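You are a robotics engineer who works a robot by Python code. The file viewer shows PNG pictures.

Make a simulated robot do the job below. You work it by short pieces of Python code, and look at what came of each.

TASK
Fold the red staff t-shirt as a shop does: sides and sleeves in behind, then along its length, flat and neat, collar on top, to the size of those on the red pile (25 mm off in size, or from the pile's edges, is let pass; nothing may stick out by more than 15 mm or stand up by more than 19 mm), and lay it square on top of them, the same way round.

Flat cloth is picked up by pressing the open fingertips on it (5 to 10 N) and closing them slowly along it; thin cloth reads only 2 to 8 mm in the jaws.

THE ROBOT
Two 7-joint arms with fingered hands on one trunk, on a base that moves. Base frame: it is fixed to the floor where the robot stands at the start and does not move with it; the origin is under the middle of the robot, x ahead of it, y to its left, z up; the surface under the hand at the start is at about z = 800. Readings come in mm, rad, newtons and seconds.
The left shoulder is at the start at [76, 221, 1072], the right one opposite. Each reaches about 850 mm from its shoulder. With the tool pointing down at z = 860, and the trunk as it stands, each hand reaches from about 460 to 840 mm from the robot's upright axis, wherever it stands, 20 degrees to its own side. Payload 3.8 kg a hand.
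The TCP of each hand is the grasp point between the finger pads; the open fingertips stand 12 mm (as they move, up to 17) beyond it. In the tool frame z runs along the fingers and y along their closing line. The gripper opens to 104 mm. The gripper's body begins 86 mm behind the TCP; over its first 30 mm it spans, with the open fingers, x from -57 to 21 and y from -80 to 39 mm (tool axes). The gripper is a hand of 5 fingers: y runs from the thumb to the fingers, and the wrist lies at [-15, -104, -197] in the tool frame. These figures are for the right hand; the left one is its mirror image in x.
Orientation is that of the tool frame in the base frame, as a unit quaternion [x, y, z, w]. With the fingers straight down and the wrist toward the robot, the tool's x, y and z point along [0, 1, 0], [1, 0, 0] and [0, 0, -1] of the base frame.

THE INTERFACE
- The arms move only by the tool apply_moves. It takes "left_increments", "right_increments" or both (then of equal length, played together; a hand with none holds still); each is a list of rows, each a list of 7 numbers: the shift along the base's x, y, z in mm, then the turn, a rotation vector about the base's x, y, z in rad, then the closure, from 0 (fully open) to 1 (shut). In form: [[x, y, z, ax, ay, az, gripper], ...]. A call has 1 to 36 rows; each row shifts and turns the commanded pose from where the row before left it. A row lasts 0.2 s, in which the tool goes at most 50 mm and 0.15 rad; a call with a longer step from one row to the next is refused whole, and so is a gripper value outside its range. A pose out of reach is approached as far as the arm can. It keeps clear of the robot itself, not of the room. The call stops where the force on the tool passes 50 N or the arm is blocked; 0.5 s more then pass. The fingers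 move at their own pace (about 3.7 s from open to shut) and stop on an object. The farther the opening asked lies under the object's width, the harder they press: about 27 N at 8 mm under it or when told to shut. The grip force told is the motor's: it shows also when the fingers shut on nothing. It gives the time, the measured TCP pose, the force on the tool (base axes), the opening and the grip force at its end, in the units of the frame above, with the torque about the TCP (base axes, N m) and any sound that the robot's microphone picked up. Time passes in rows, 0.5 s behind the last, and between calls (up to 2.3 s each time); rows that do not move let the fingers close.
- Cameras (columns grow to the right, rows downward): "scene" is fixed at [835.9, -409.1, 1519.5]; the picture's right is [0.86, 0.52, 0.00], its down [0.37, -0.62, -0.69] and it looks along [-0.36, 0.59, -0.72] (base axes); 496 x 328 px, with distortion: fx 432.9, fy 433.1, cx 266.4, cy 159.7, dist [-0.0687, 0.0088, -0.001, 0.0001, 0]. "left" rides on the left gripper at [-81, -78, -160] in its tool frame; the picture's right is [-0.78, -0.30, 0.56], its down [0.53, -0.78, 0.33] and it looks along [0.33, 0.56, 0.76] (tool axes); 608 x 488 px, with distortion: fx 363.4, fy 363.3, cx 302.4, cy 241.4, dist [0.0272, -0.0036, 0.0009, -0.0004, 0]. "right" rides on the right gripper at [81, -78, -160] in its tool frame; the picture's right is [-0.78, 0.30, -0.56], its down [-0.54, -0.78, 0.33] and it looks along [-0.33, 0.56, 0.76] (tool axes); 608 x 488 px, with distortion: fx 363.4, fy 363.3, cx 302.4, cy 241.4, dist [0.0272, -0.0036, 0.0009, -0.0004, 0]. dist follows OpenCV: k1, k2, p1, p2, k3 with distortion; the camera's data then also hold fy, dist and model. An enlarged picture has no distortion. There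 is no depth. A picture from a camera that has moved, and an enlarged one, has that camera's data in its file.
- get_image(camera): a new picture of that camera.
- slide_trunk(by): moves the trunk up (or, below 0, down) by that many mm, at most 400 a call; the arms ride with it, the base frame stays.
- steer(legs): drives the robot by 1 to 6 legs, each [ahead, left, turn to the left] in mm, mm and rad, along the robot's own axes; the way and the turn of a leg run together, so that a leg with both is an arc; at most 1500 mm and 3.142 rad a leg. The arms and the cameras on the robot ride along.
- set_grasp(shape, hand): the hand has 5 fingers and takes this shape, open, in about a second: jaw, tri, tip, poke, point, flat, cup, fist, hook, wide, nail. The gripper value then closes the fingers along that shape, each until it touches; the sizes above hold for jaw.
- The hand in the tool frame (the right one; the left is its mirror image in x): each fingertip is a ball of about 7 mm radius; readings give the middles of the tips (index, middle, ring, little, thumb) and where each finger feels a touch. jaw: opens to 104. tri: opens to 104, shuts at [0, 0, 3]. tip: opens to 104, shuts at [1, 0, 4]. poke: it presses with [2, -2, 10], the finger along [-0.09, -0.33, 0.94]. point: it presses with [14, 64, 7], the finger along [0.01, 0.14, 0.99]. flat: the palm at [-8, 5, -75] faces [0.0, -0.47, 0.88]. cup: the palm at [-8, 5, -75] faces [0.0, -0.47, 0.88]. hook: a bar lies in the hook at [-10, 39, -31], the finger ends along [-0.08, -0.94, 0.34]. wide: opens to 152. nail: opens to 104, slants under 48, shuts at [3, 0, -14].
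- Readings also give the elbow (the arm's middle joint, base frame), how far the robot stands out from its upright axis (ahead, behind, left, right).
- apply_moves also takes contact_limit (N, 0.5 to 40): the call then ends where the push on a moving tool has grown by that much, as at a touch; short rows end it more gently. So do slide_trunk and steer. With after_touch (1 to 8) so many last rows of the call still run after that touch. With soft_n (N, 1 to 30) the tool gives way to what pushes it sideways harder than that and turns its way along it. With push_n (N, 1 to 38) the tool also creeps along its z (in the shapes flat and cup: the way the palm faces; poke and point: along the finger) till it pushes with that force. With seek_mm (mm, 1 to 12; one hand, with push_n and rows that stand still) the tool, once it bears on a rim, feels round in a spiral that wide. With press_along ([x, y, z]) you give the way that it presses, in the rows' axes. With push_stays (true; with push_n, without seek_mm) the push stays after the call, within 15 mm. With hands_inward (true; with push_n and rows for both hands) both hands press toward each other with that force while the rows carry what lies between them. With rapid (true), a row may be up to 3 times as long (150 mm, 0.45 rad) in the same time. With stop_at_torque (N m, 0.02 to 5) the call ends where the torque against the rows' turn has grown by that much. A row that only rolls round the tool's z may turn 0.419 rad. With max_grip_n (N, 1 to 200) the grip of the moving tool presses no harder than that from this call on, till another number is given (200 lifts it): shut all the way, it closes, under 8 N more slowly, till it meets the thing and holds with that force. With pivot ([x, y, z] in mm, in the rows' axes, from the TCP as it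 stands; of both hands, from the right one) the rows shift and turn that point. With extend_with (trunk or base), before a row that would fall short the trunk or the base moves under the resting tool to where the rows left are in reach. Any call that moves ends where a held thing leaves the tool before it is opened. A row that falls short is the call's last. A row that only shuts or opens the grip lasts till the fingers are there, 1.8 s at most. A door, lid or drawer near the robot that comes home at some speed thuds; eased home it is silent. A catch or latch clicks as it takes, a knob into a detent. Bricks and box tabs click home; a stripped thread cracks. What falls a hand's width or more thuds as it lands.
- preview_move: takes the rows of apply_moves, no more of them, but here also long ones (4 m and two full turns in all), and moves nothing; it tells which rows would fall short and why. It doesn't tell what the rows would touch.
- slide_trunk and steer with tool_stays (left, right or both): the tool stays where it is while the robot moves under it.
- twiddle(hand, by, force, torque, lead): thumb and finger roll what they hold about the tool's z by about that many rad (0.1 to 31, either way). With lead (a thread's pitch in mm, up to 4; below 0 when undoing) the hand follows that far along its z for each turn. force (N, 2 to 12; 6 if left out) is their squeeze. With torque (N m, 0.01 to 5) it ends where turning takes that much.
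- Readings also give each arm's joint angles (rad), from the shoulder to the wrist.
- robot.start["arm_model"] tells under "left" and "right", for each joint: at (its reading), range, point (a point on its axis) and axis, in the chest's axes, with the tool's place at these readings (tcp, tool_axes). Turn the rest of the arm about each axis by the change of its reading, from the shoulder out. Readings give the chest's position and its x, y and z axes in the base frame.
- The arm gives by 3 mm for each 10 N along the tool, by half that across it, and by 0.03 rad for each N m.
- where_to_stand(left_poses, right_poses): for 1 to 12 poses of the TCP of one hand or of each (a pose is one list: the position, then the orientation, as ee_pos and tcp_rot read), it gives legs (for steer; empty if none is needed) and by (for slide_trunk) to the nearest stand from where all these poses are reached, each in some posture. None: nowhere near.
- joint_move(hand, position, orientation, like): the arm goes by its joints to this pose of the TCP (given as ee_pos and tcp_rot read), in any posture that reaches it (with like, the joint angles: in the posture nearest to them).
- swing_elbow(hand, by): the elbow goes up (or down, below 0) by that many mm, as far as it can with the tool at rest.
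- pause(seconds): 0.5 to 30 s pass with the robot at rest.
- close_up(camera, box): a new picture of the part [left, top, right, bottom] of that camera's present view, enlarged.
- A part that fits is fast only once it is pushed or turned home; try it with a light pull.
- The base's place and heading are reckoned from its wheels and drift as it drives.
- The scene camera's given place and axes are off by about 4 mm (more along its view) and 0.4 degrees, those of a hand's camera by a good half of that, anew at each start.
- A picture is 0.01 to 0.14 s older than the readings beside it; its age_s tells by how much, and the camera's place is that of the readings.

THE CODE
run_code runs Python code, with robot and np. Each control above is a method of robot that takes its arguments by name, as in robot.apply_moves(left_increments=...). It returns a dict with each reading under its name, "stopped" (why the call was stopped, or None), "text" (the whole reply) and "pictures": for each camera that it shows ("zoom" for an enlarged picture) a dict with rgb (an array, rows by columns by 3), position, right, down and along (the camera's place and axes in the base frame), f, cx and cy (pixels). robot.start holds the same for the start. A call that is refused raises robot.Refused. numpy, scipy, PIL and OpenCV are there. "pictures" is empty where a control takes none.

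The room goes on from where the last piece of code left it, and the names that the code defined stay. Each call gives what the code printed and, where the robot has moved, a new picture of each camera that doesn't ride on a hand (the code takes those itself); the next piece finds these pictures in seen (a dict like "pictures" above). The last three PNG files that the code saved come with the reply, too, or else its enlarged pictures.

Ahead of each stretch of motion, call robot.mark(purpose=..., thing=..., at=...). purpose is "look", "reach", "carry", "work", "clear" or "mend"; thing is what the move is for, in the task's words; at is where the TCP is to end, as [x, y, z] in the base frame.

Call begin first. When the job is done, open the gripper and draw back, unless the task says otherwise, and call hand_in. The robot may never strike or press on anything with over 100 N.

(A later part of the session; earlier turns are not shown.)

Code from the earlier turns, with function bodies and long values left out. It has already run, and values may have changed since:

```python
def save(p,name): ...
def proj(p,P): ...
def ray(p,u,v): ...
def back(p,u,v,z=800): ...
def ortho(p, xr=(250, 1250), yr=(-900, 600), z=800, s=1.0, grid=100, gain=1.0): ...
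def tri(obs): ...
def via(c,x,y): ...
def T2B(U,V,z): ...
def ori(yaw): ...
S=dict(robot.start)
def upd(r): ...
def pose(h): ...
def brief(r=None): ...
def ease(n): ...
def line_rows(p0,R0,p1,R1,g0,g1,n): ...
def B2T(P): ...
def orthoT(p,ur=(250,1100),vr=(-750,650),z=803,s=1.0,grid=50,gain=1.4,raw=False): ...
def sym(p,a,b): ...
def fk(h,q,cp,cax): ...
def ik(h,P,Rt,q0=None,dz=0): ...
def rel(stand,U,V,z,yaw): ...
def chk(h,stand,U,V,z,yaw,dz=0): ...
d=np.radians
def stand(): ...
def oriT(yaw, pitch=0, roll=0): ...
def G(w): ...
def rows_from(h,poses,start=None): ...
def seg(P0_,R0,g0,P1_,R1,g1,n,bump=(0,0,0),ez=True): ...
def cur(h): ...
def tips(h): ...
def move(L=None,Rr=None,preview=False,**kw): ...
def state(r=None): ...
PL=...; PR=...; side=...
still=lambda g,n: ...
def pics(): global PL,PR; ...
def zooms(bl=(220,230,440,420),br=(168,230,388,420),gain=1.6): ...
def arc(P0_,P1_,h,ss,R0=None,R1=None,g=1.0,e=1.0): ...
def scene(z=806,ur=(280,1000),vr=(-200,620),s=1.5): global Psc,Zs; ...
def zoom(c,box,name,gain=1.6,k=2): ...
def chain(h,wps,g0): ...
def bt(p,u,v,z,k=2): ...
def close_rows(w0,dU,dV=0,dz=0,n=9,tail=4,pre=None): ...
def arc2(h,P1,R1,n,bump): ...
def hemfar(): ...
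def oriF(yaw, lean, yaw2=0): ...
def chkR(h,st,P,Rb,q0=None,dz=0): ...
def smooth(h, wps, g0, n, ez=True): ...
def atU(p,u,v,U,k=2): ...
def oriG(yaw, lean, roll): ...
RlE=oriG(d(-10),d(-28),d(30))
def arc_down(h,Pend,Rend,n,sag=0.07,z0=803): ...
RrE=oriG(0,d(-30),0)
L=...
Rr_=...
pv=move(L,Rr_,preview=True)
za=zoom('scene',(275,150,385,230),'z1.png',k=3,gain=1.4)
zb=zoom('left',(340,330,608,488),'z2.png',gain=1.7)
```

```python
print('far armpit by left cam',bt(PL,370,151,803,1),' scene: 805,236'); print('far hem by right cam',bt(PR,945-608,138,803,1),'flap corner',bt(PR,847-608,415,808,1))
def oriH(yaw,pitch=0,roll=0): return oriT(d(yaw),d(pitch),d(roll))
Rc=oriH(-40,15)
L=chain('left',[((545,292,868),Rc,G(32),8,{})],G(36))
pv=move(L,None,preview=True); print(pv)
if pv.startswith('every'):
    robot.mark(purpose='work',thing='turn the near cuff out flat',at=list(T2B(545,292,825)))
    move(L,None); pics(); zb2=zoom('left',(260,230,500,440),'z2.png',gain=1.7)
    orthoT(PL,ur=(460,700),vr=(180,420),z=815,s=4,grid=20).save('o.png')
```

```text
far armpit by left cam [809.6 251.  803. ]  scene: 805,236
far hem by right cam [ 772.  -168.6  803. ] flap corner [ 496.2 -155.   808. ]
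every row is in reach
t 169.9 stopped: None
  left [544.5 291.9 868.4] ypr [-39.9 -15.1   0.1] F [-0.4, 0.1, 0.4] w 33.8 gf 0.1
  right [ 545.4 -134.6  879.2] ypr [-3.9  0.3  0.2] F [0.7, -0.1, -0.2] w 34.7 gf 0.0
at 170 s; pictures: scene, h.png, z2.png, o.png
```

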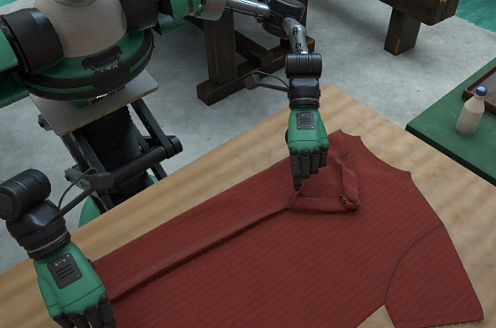

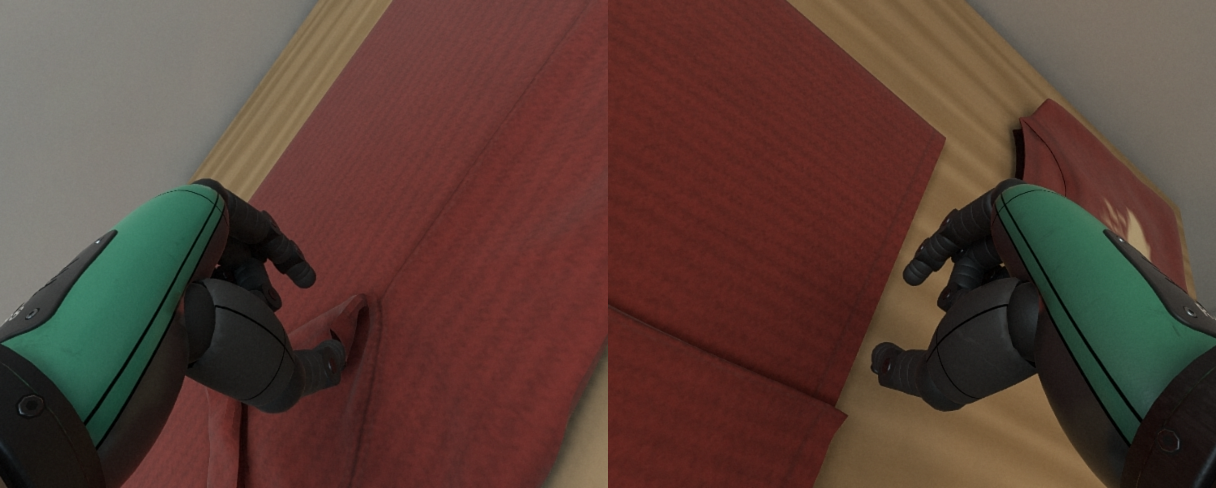

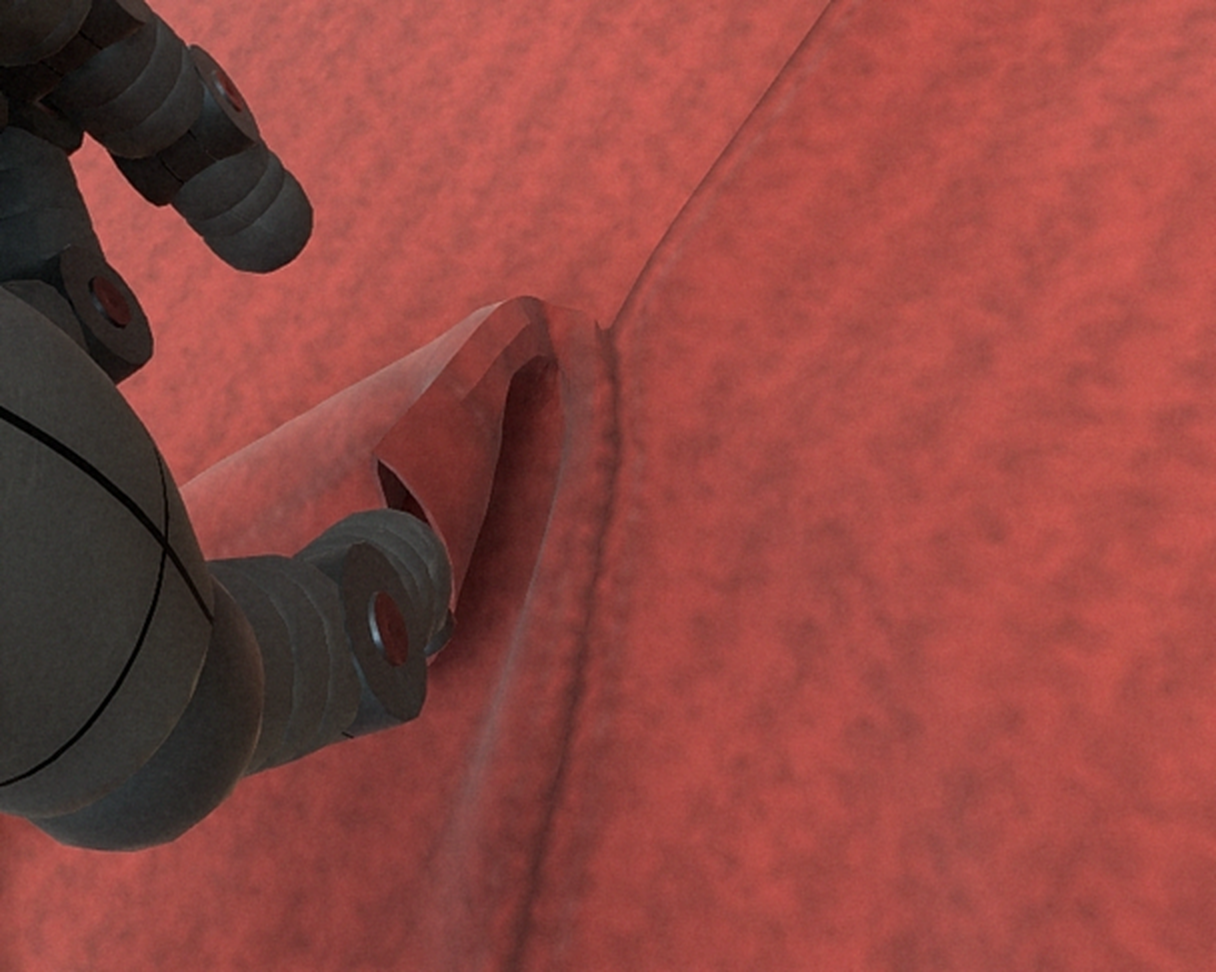

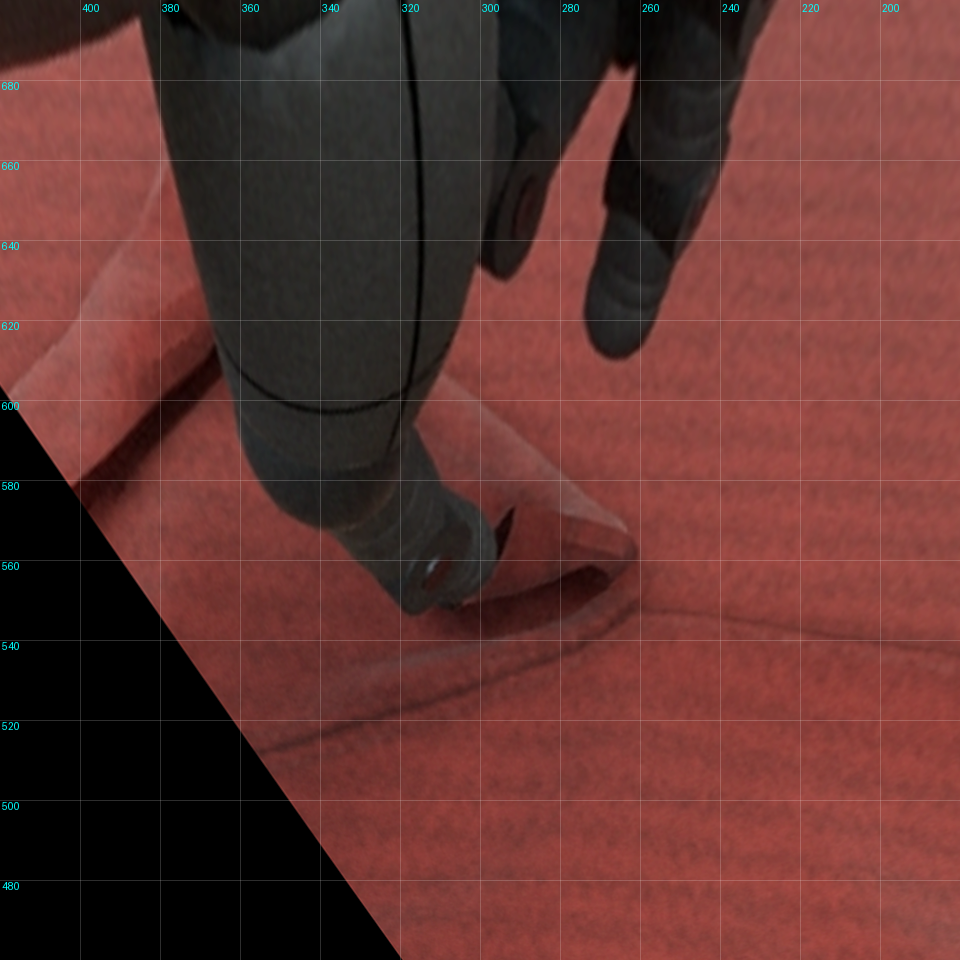

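```python
def shifted(p,dU,dV):
    q=dict(p); q['position']=np.array(p['position'])+T2B(dU,dV,0); return q
zs_=shifted(za,10,9)
for n,a,b in[('top',(378,460),(355,488)),('armpit',(608,330),(215,688))]:
    X,e=tri([(zb2,a[0]/2,a[1]/2),(zs_,b[0]/3,b[1]/3)]); print(n,np.round(B2T(X),1),np.round(e,1))
print('bottom',bt(zb2,435,660,812),'wall foot',bt(zb2,495,480,815))
```

```text
top [549.8 292.9 840. ] [0.4 0.4]
armpit [549.8 261.  812.2] [0.1 0.1]
bottom [549.8 311.  812. ] wall foot [552.6 286.6 815. ]
at 170 s; pictures: none, as the robot has not moved
```

```python
Rc=oriH(-10,5)
move(chain('left',[((553,294,850),oriH(-20,8),G(30),4),((554,293,828),Rc,G(28),4),((554,293,828),Rc,1,6),((554,293,828),Rc,1,5)],G(32)),None,max_grip_n=7)
print(S['left_fingertips'][::4])
zb3=zoom('left',(260,230,440,400),'z2.png',gain=1.7); za3=zoom('scene',(270,165,350,225),'z1.png',k=2,gain=1.4)
```

```text
t 174.4 stopped: None
  left [554.6 292.9 828.4] ypr [-10.3  -5.   -0.2] F [-0.1, 0.0, 0.4] w 7.6 gf 6.8
  right [ 545.5 -134.5  879.2] ypr [-3.9  0.3  0.2] F [0.9, -0.3, -0.3] w 34.7 gf 0.0
[[-2.1, 5.9, 2.9], [-0.7, -8.8, 2.1]]
at 174 s; pictures: scene, z2.png, z1.png
```

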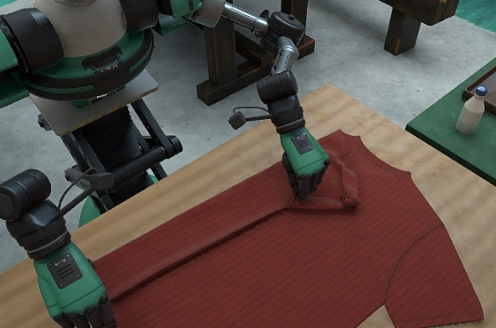

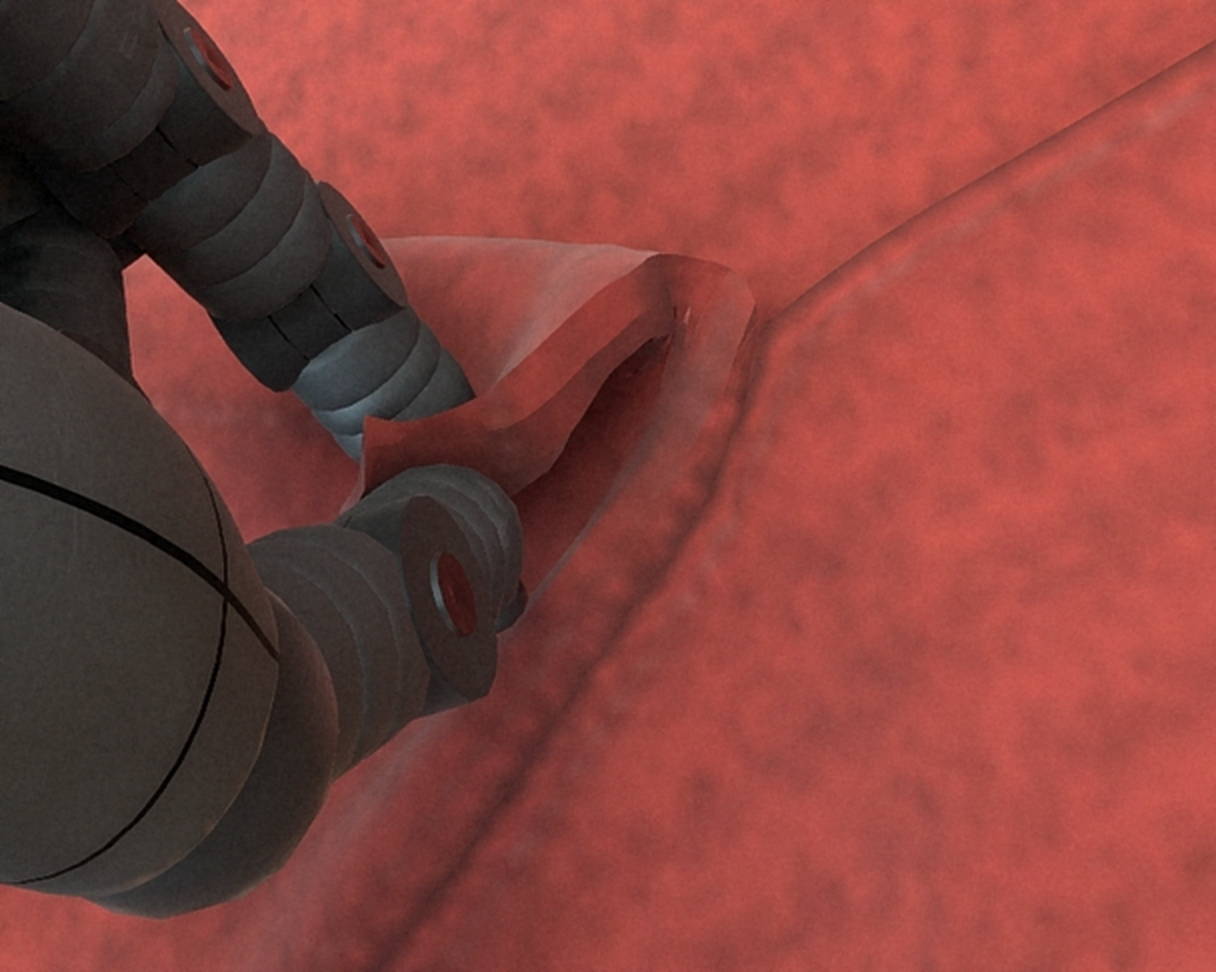

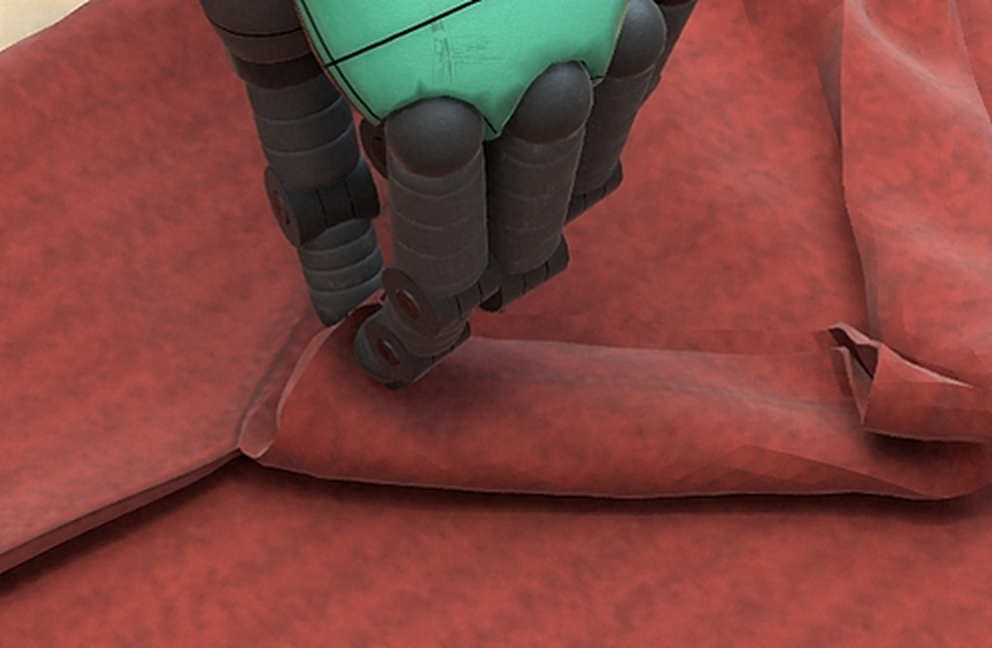

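```python
L=smooth('left',[((562,283,842),oriH(-22,2),1),((577,262,842),oriH(-40,-5),1),((592,245,821),oriH(-55,-12),1)],1,10)
L+=seg(L[-1][0],L[-1][1],1,(598,238,822),oriH(-55,-5),G(24),5,ez=False)
L+=seg(L[-1][0],L[-1][1],G(24),(612,226,845),oriH(-50,0),G(30),3,ez=False)
L+=seg(L[-1][0],L[-1][1],G(30),(615,290,880),oriH(-30,0),G(32),4,ez=False)
pv=move(L,None,preview=True); print(pv)
if pv.startswith('every'):
    move(L,None); pics(); za=zoom('scene',(275,150,385,240),'z1.png',k=3,gain=1.4); zb=zoom('left',(180,170,520,440),'z2.png',gain=1.7)
```

```text
every row is in reach
t 179.2 stopped: None
  left [614.7 290.5 880. ] ypr [-29.9   0.1   0. ] F [-0.4, 0.0, 0.3] w 31.0 gf 0.0
  right [ 545.4 -134.5  879.3] ypr [-3.9  0.3  0.2] F [0.9, -0.2, -0.1] w 34.7 gf 0.0
at 179 s; pictures: scene, h.png, z1.png, z2.png
```

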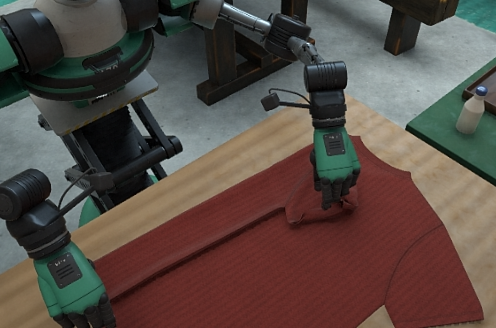

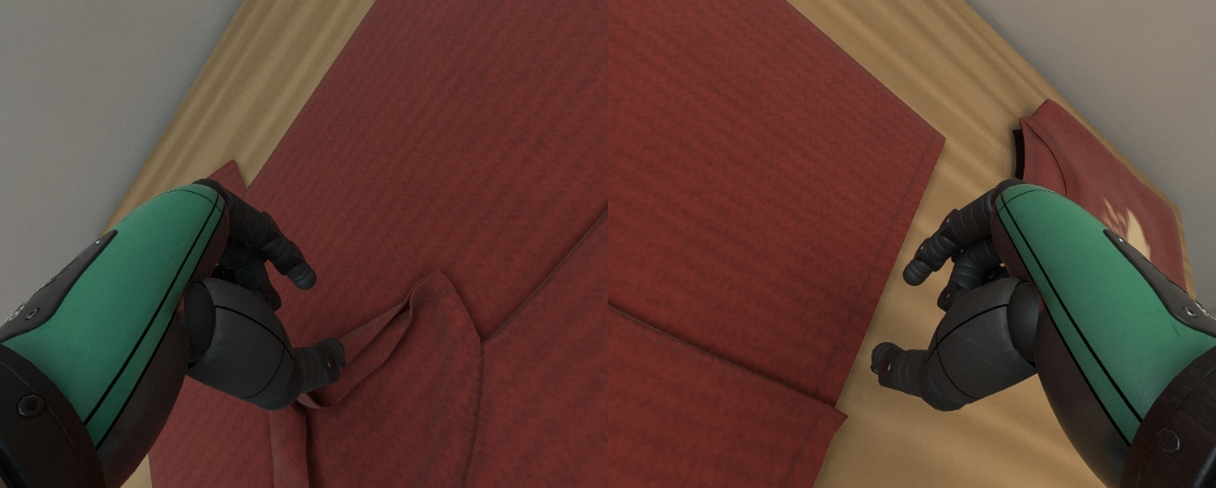

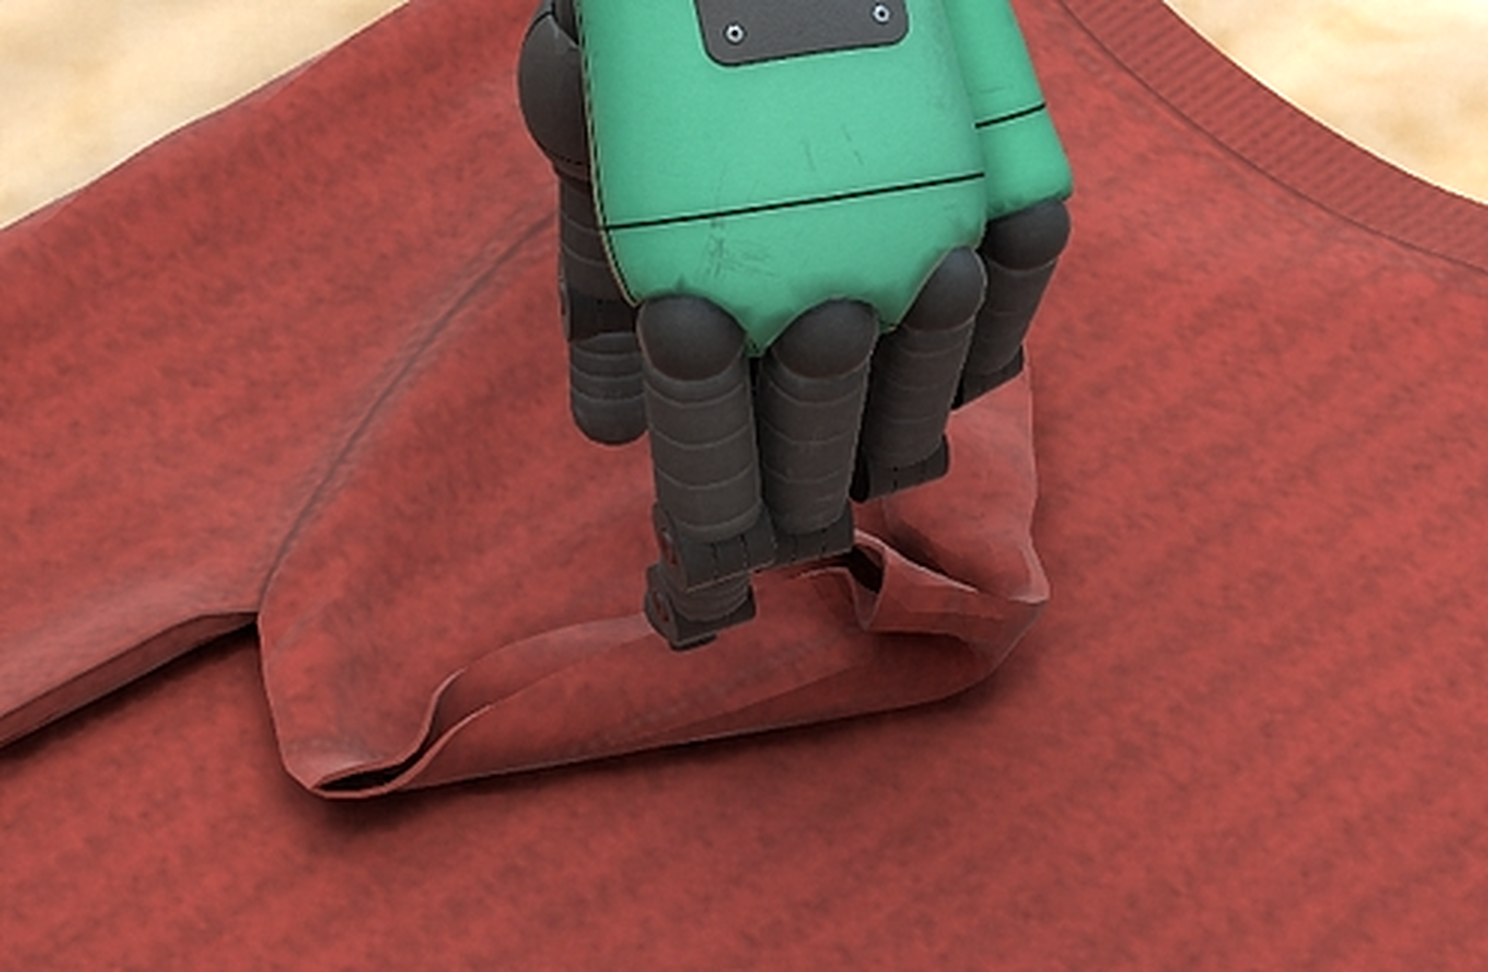

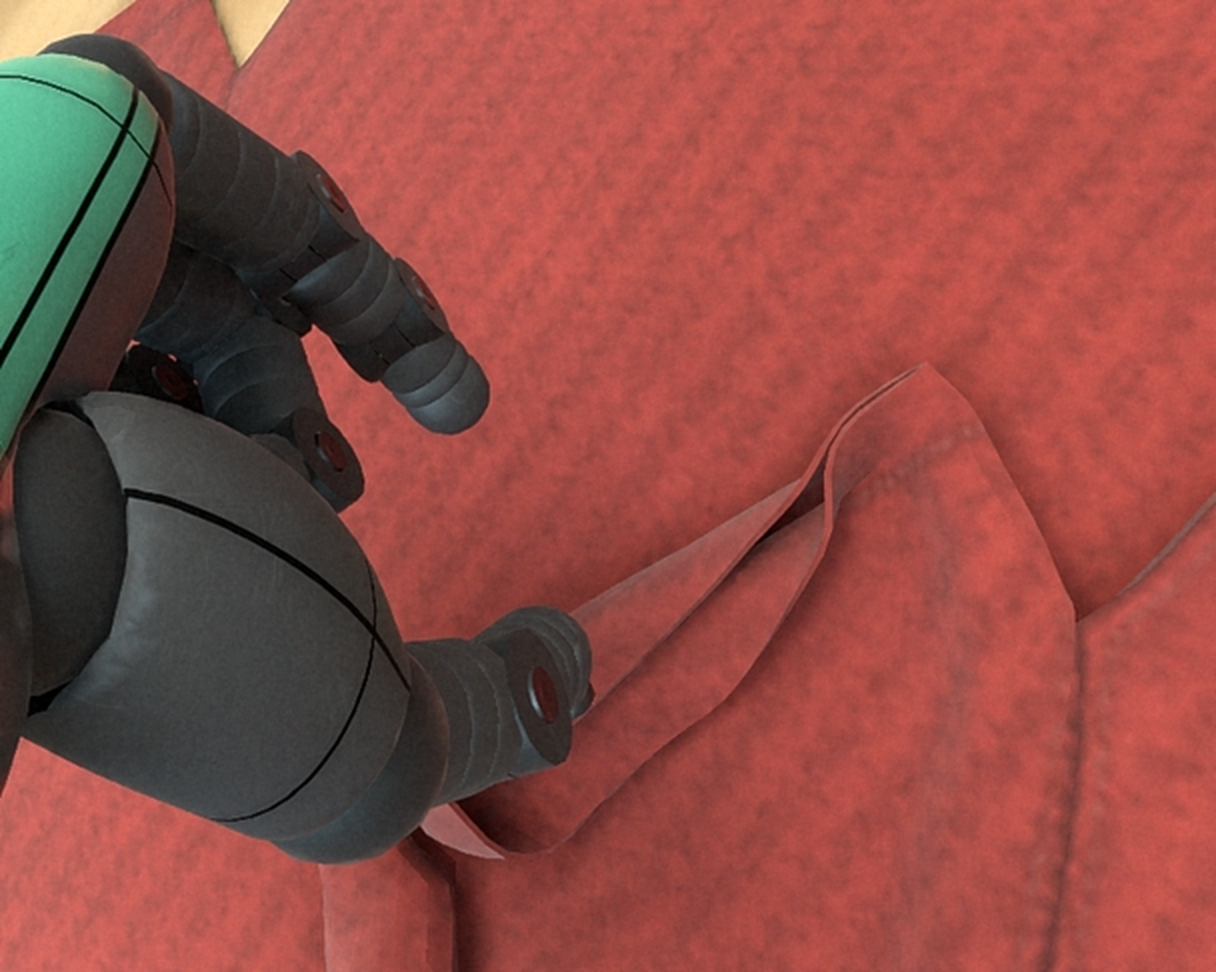

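```python
move(chain('left',[((628,345,862),oriH(0,0),G(28),6,{})],G(32)),None); pics()
zb4=zoom('left',(270,240,450,400),'z2.png',gain=1.7); za4=zoom('scene',(315,175,385,230),'z1.png',k=3,gain=1.4)
orthoT(PL,ur=(560,720),vr=(260,420),z=825,s=5,grid=20).save('o.png')
```

```text
t 180.9 stopped: None
  left [628.9 344.4 861. ] ypr [ 0.3 -0.  -0.3] F [-0.5, 0.0, 0.0] w 28.1 gf 0.0
  right [ 545.5 -134.5  879.2] ypr [-3.9  0.3  0.2] F [1.0, 0.0, -0.4] w 34.7 gf 0.1
at 181 s; pictures: scene, z2.png, z1.png, o.png
```

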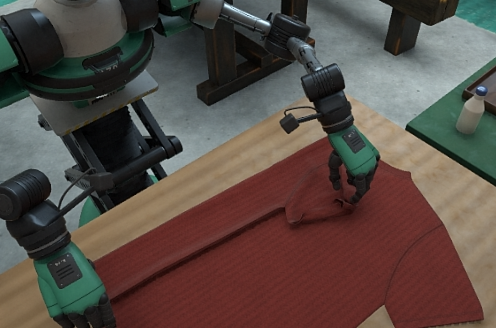

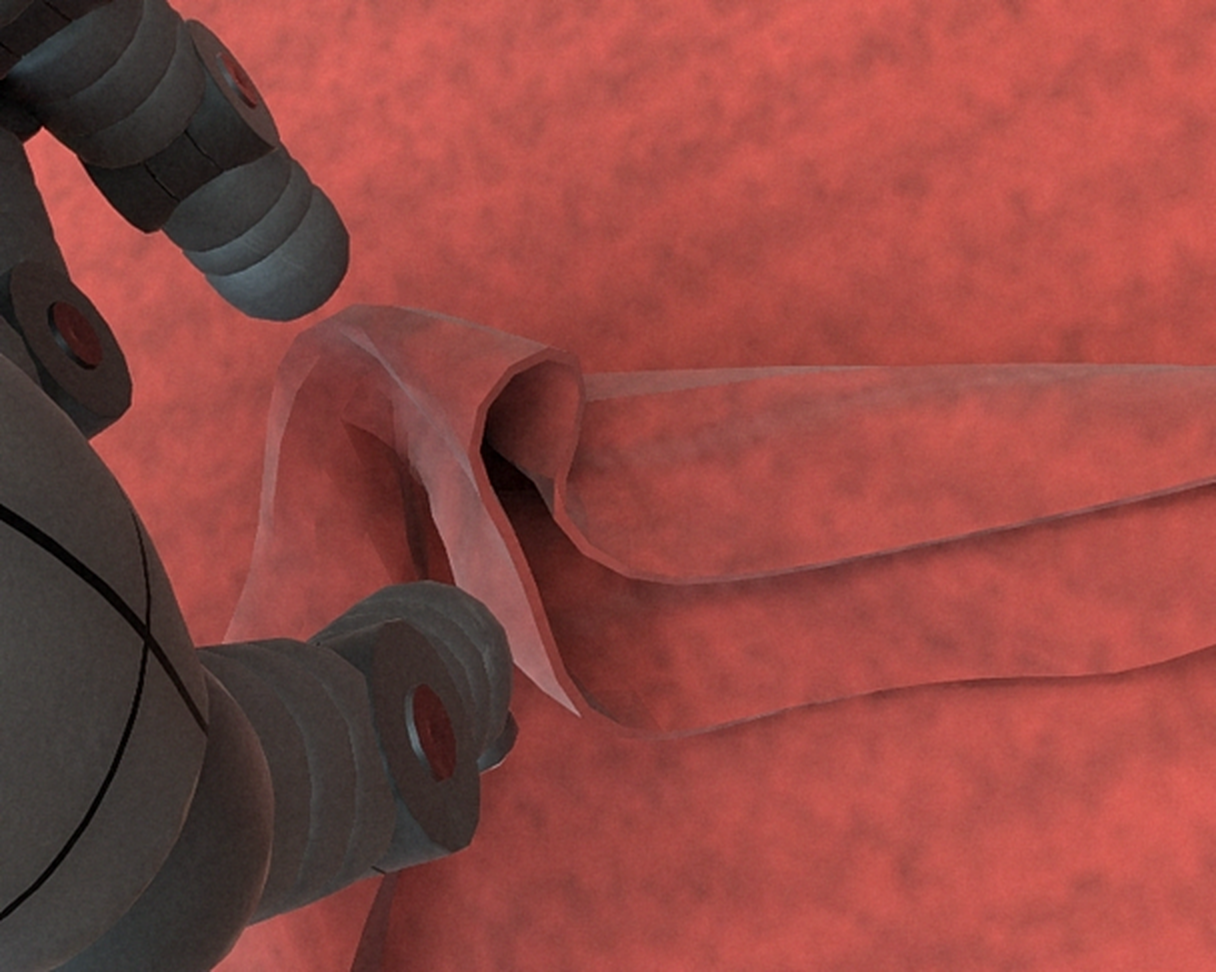

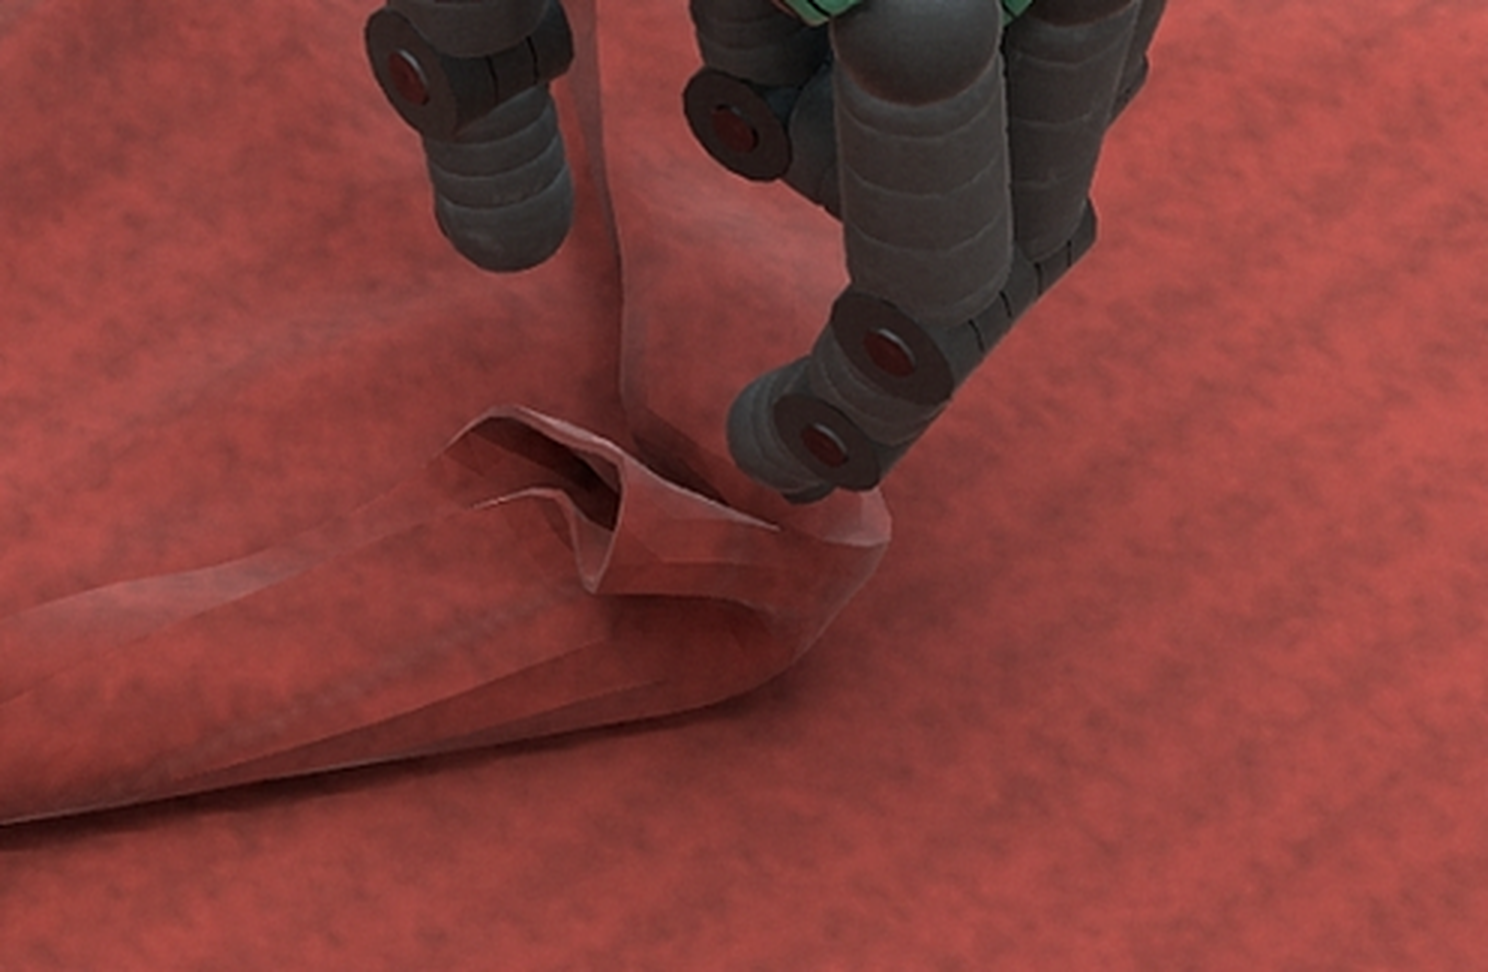

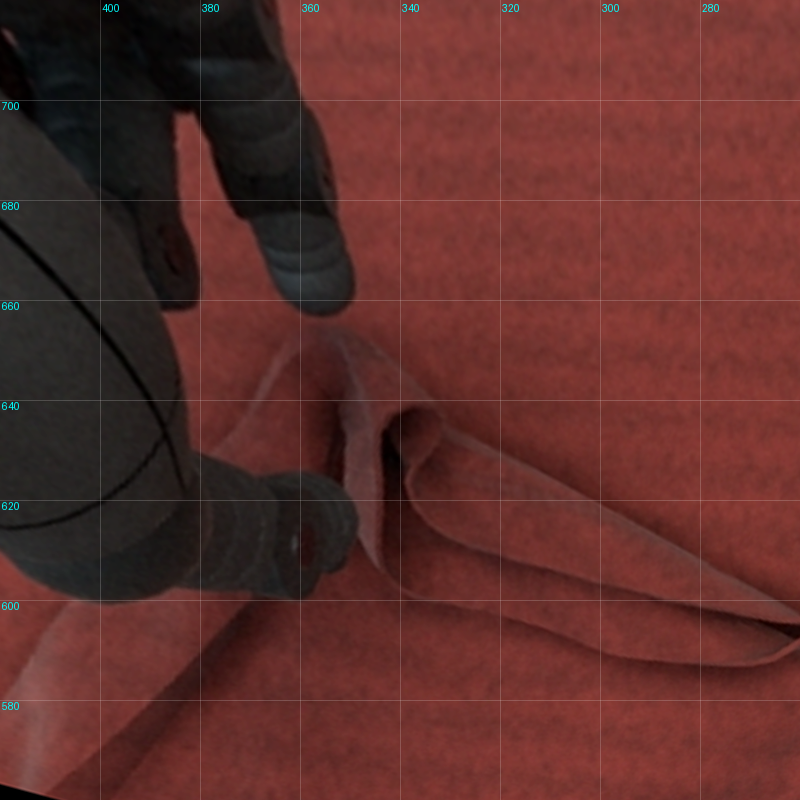

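```python
zs_=shifted(za4,10,9)
for n,a,b in[('loop far',(560,352),(595,592)),('front top',(476,440),(625,455)),('front corner',(578,713),(515,405)),('back kink',(560,500),(558,490))]:
    X,e=tri([(zb4,a[0]/2,a[1]/2),(zs_,b[0]/3,b[1]/3)]); print(n,np.round(B2T(X),1),np.round(e,1))
```

```text
loop far [635.8 330.2 830.1] [0.2 0.2]
front top [629.  339.4 839.5] [1.7 1.7]
front corner [607.6 347.2 822.2] [2. 2.]
back kink [623.2 336.8 830.4] [1.1 1.1]
at 181 s; pictures: none, as the robot has not moved
```

```python
Rc=oriH(-75,0)
L=chain('left',[((632,339,850),oriH(-72,0),G(26),10,{}),((632,339,833),Rc,G(26),3),((632,339,833),Rc,1,6),((632,339,833),Rc,1,5)],G(28))
pv=move(L,None,preview=True); print(pv)
if pv.startswith('every'):
    move(L,None,max_grip_n=7); print(S['left_fingertips'][::4])
    zb3=zoom('left',(260,230,440,400),'z2.png',gain=1.7)
    if S['stopped'] is None and S['left_grip_width']>1:
        L=smooth('left',[((650,345,842),oriH(-45,-5),1),((675,358,822),oriH(-5,-15),1)],1,12)
        pv=move(L,None,preview=True); print(pv)
        if pv.startswith('every'):
            move(L,None); zb=zoom('left',(240,220,608,488),'z3.png',gain=1.7); za=zoom('scene',(275,140,395,240),'z1.png',k=3,gain=1.4)
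```

```text
every row is in reach
t 187.3 stopped: None
  left [631.8 338.7 833.5] ypr [-75.3  -0.1   0.3] F [-0.1, -0.2, 0.2] w 5.2 gf 7.3
  right [ 545.5 -134.5  879.2] ypr [-3.9  0.3  0.2] F [0.8, -0.3, -0.4] w 34.7 gf 0.1
[[-1.2, 5.6, 3.2], [0.1, -9.5, 1.8]]
every row is in reach
t 191.4 stopped: None
  left [674.1 358.1 821.6] ypr [-4.9 15.1  0.2] F [-0.6, 0.1, 0.1] w 3.2 gf 6.8
  right [ 545.6 -134.6  879.1] ypr [-3.9  0.3  0.2] F [0.9, -0.1, -0.5] w 34.7 gf 0.0
at 192 s; pictures: scene, z2.png, z3.png, z1.png
```

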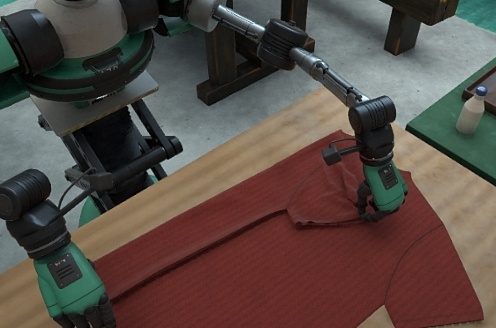

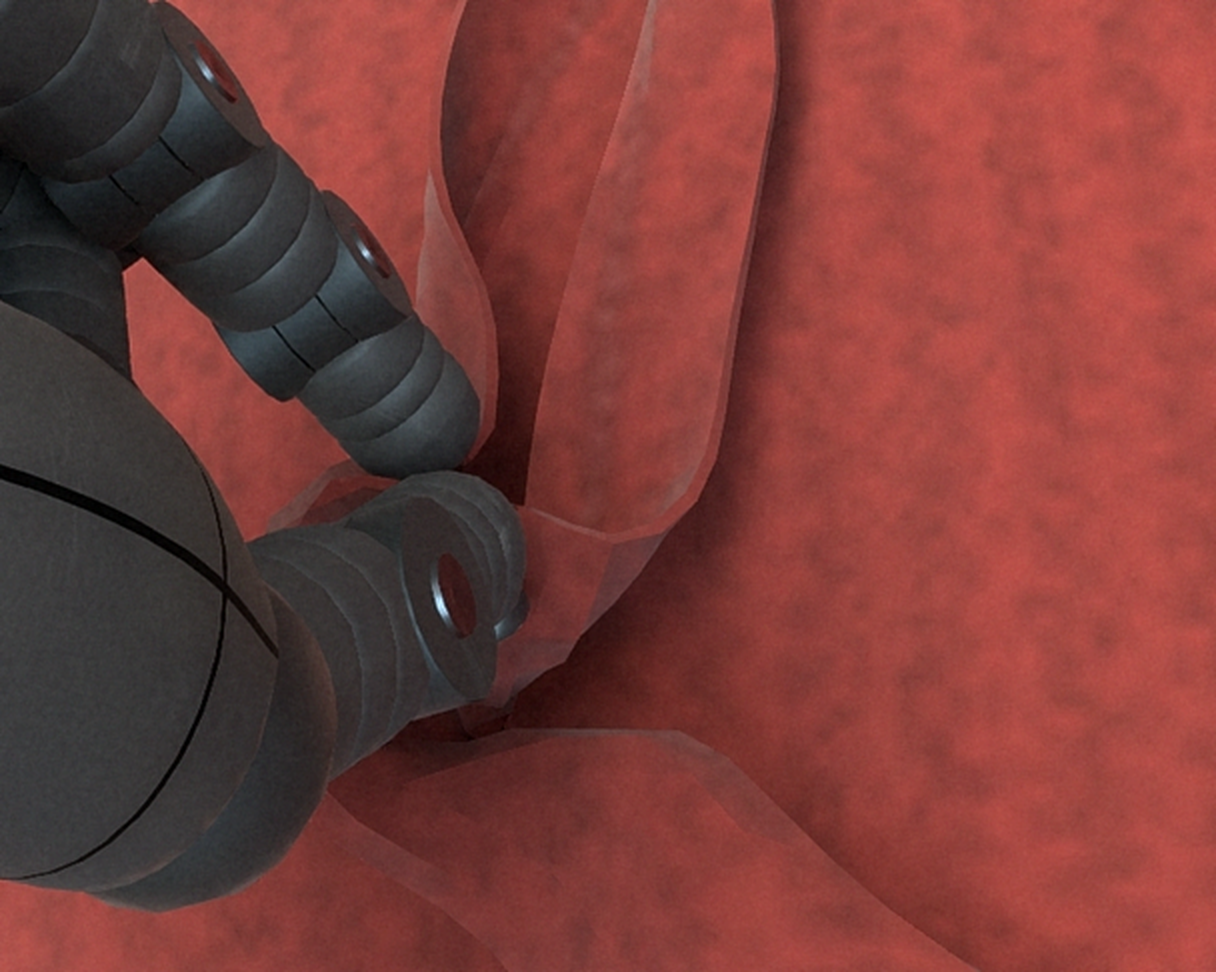

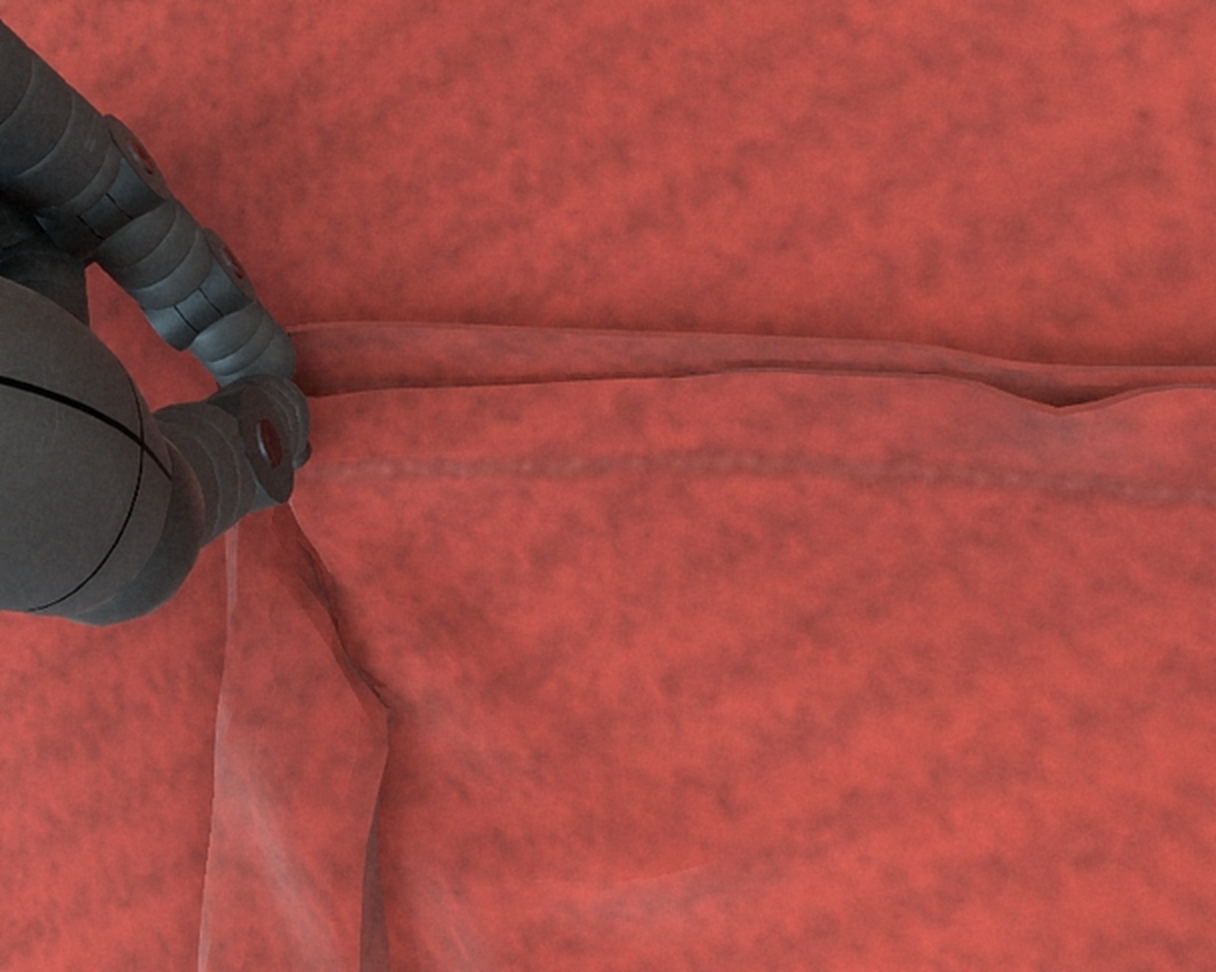

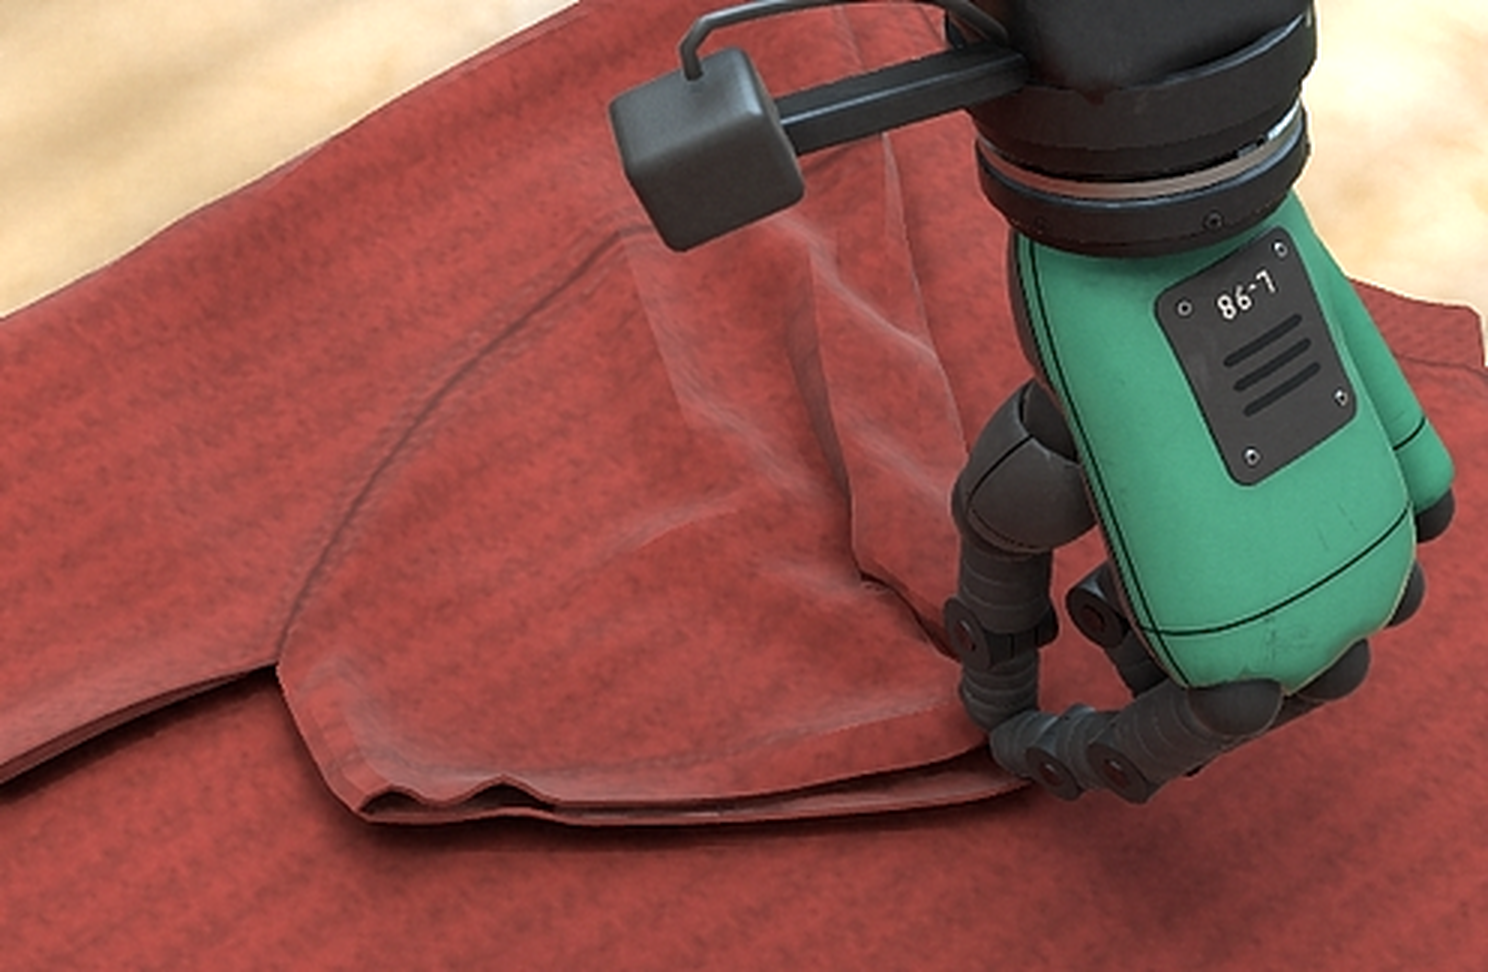

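```python
L=chain('left',[((679,361,819),oriH(-5,-18),1,2),((686,362,821),oriH(-5,-10),G(22),5),((702,366,825),oriH(-4,-3),G(26),3),((745,385,880),oriH(0,0),G(26),4)],1)
Rr_=chain('right',[((605,-112,880),oriH(0,0),G(26),14,{})],G(35))
robot.mark(purpose='reach',thing='far sleeve tip and hem corner of the red t-shirt',at=list(T2B(935,354,860)))
move(L,Rr_); za=zoom('scene',(275,130,405,250),'z1.png',k=3,gain=1.4)
r=upd(robot.steer(legs=[[170,6,-0.065]])); state(r); print(stand()); pics(); scene(ur=(300,1000))
side(orthoT(PL,ur=(780,1060),vr=(200,480),z=803,s=2.5,grid=20),orthoT(PR,ur=(620,900),vr=(-280,0),z=803,s=2.5,grid=20)).save('o2.png')
za=zoom('scene',(275,130,405,250),'z1.png',k=3,gain=1.4)
```

```text
t 192.3 stopped: stopped in row 1 (left hand): the held thing left the tool; the commanded pose is now the measured one
  left [676.9 359.6 820.5] ypr [-5.  16.2 -0.1] F [-0.2, 0.2, 0.2] w 0.0 gf 3.4
  right [ 547.8 -134.6  879.2] ypr [-3.9  0.3  0.2] F [1.0, 0.2, -0.6] w 33.8 gf 0.1
t 195.7 stopped: None
  left [861.7 312.3 820.4] ypr [-8.9 16.2 -0.1] F [-0.5, 0.3, 0.1] w 0.0 gf 3.1
  right [ 699.1 -171.5  879.2] ypr [-7.8  0.3  0.2] F [0.6, -0.1, -0.3] w 33.8 gf 0.0
(np.float64(144.2666337640059), np.float64(130.19949455509496), np.float64(-0.06931271015298668))
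at 198 s; pictures: scene, o.png, o2.png, z1.png
```

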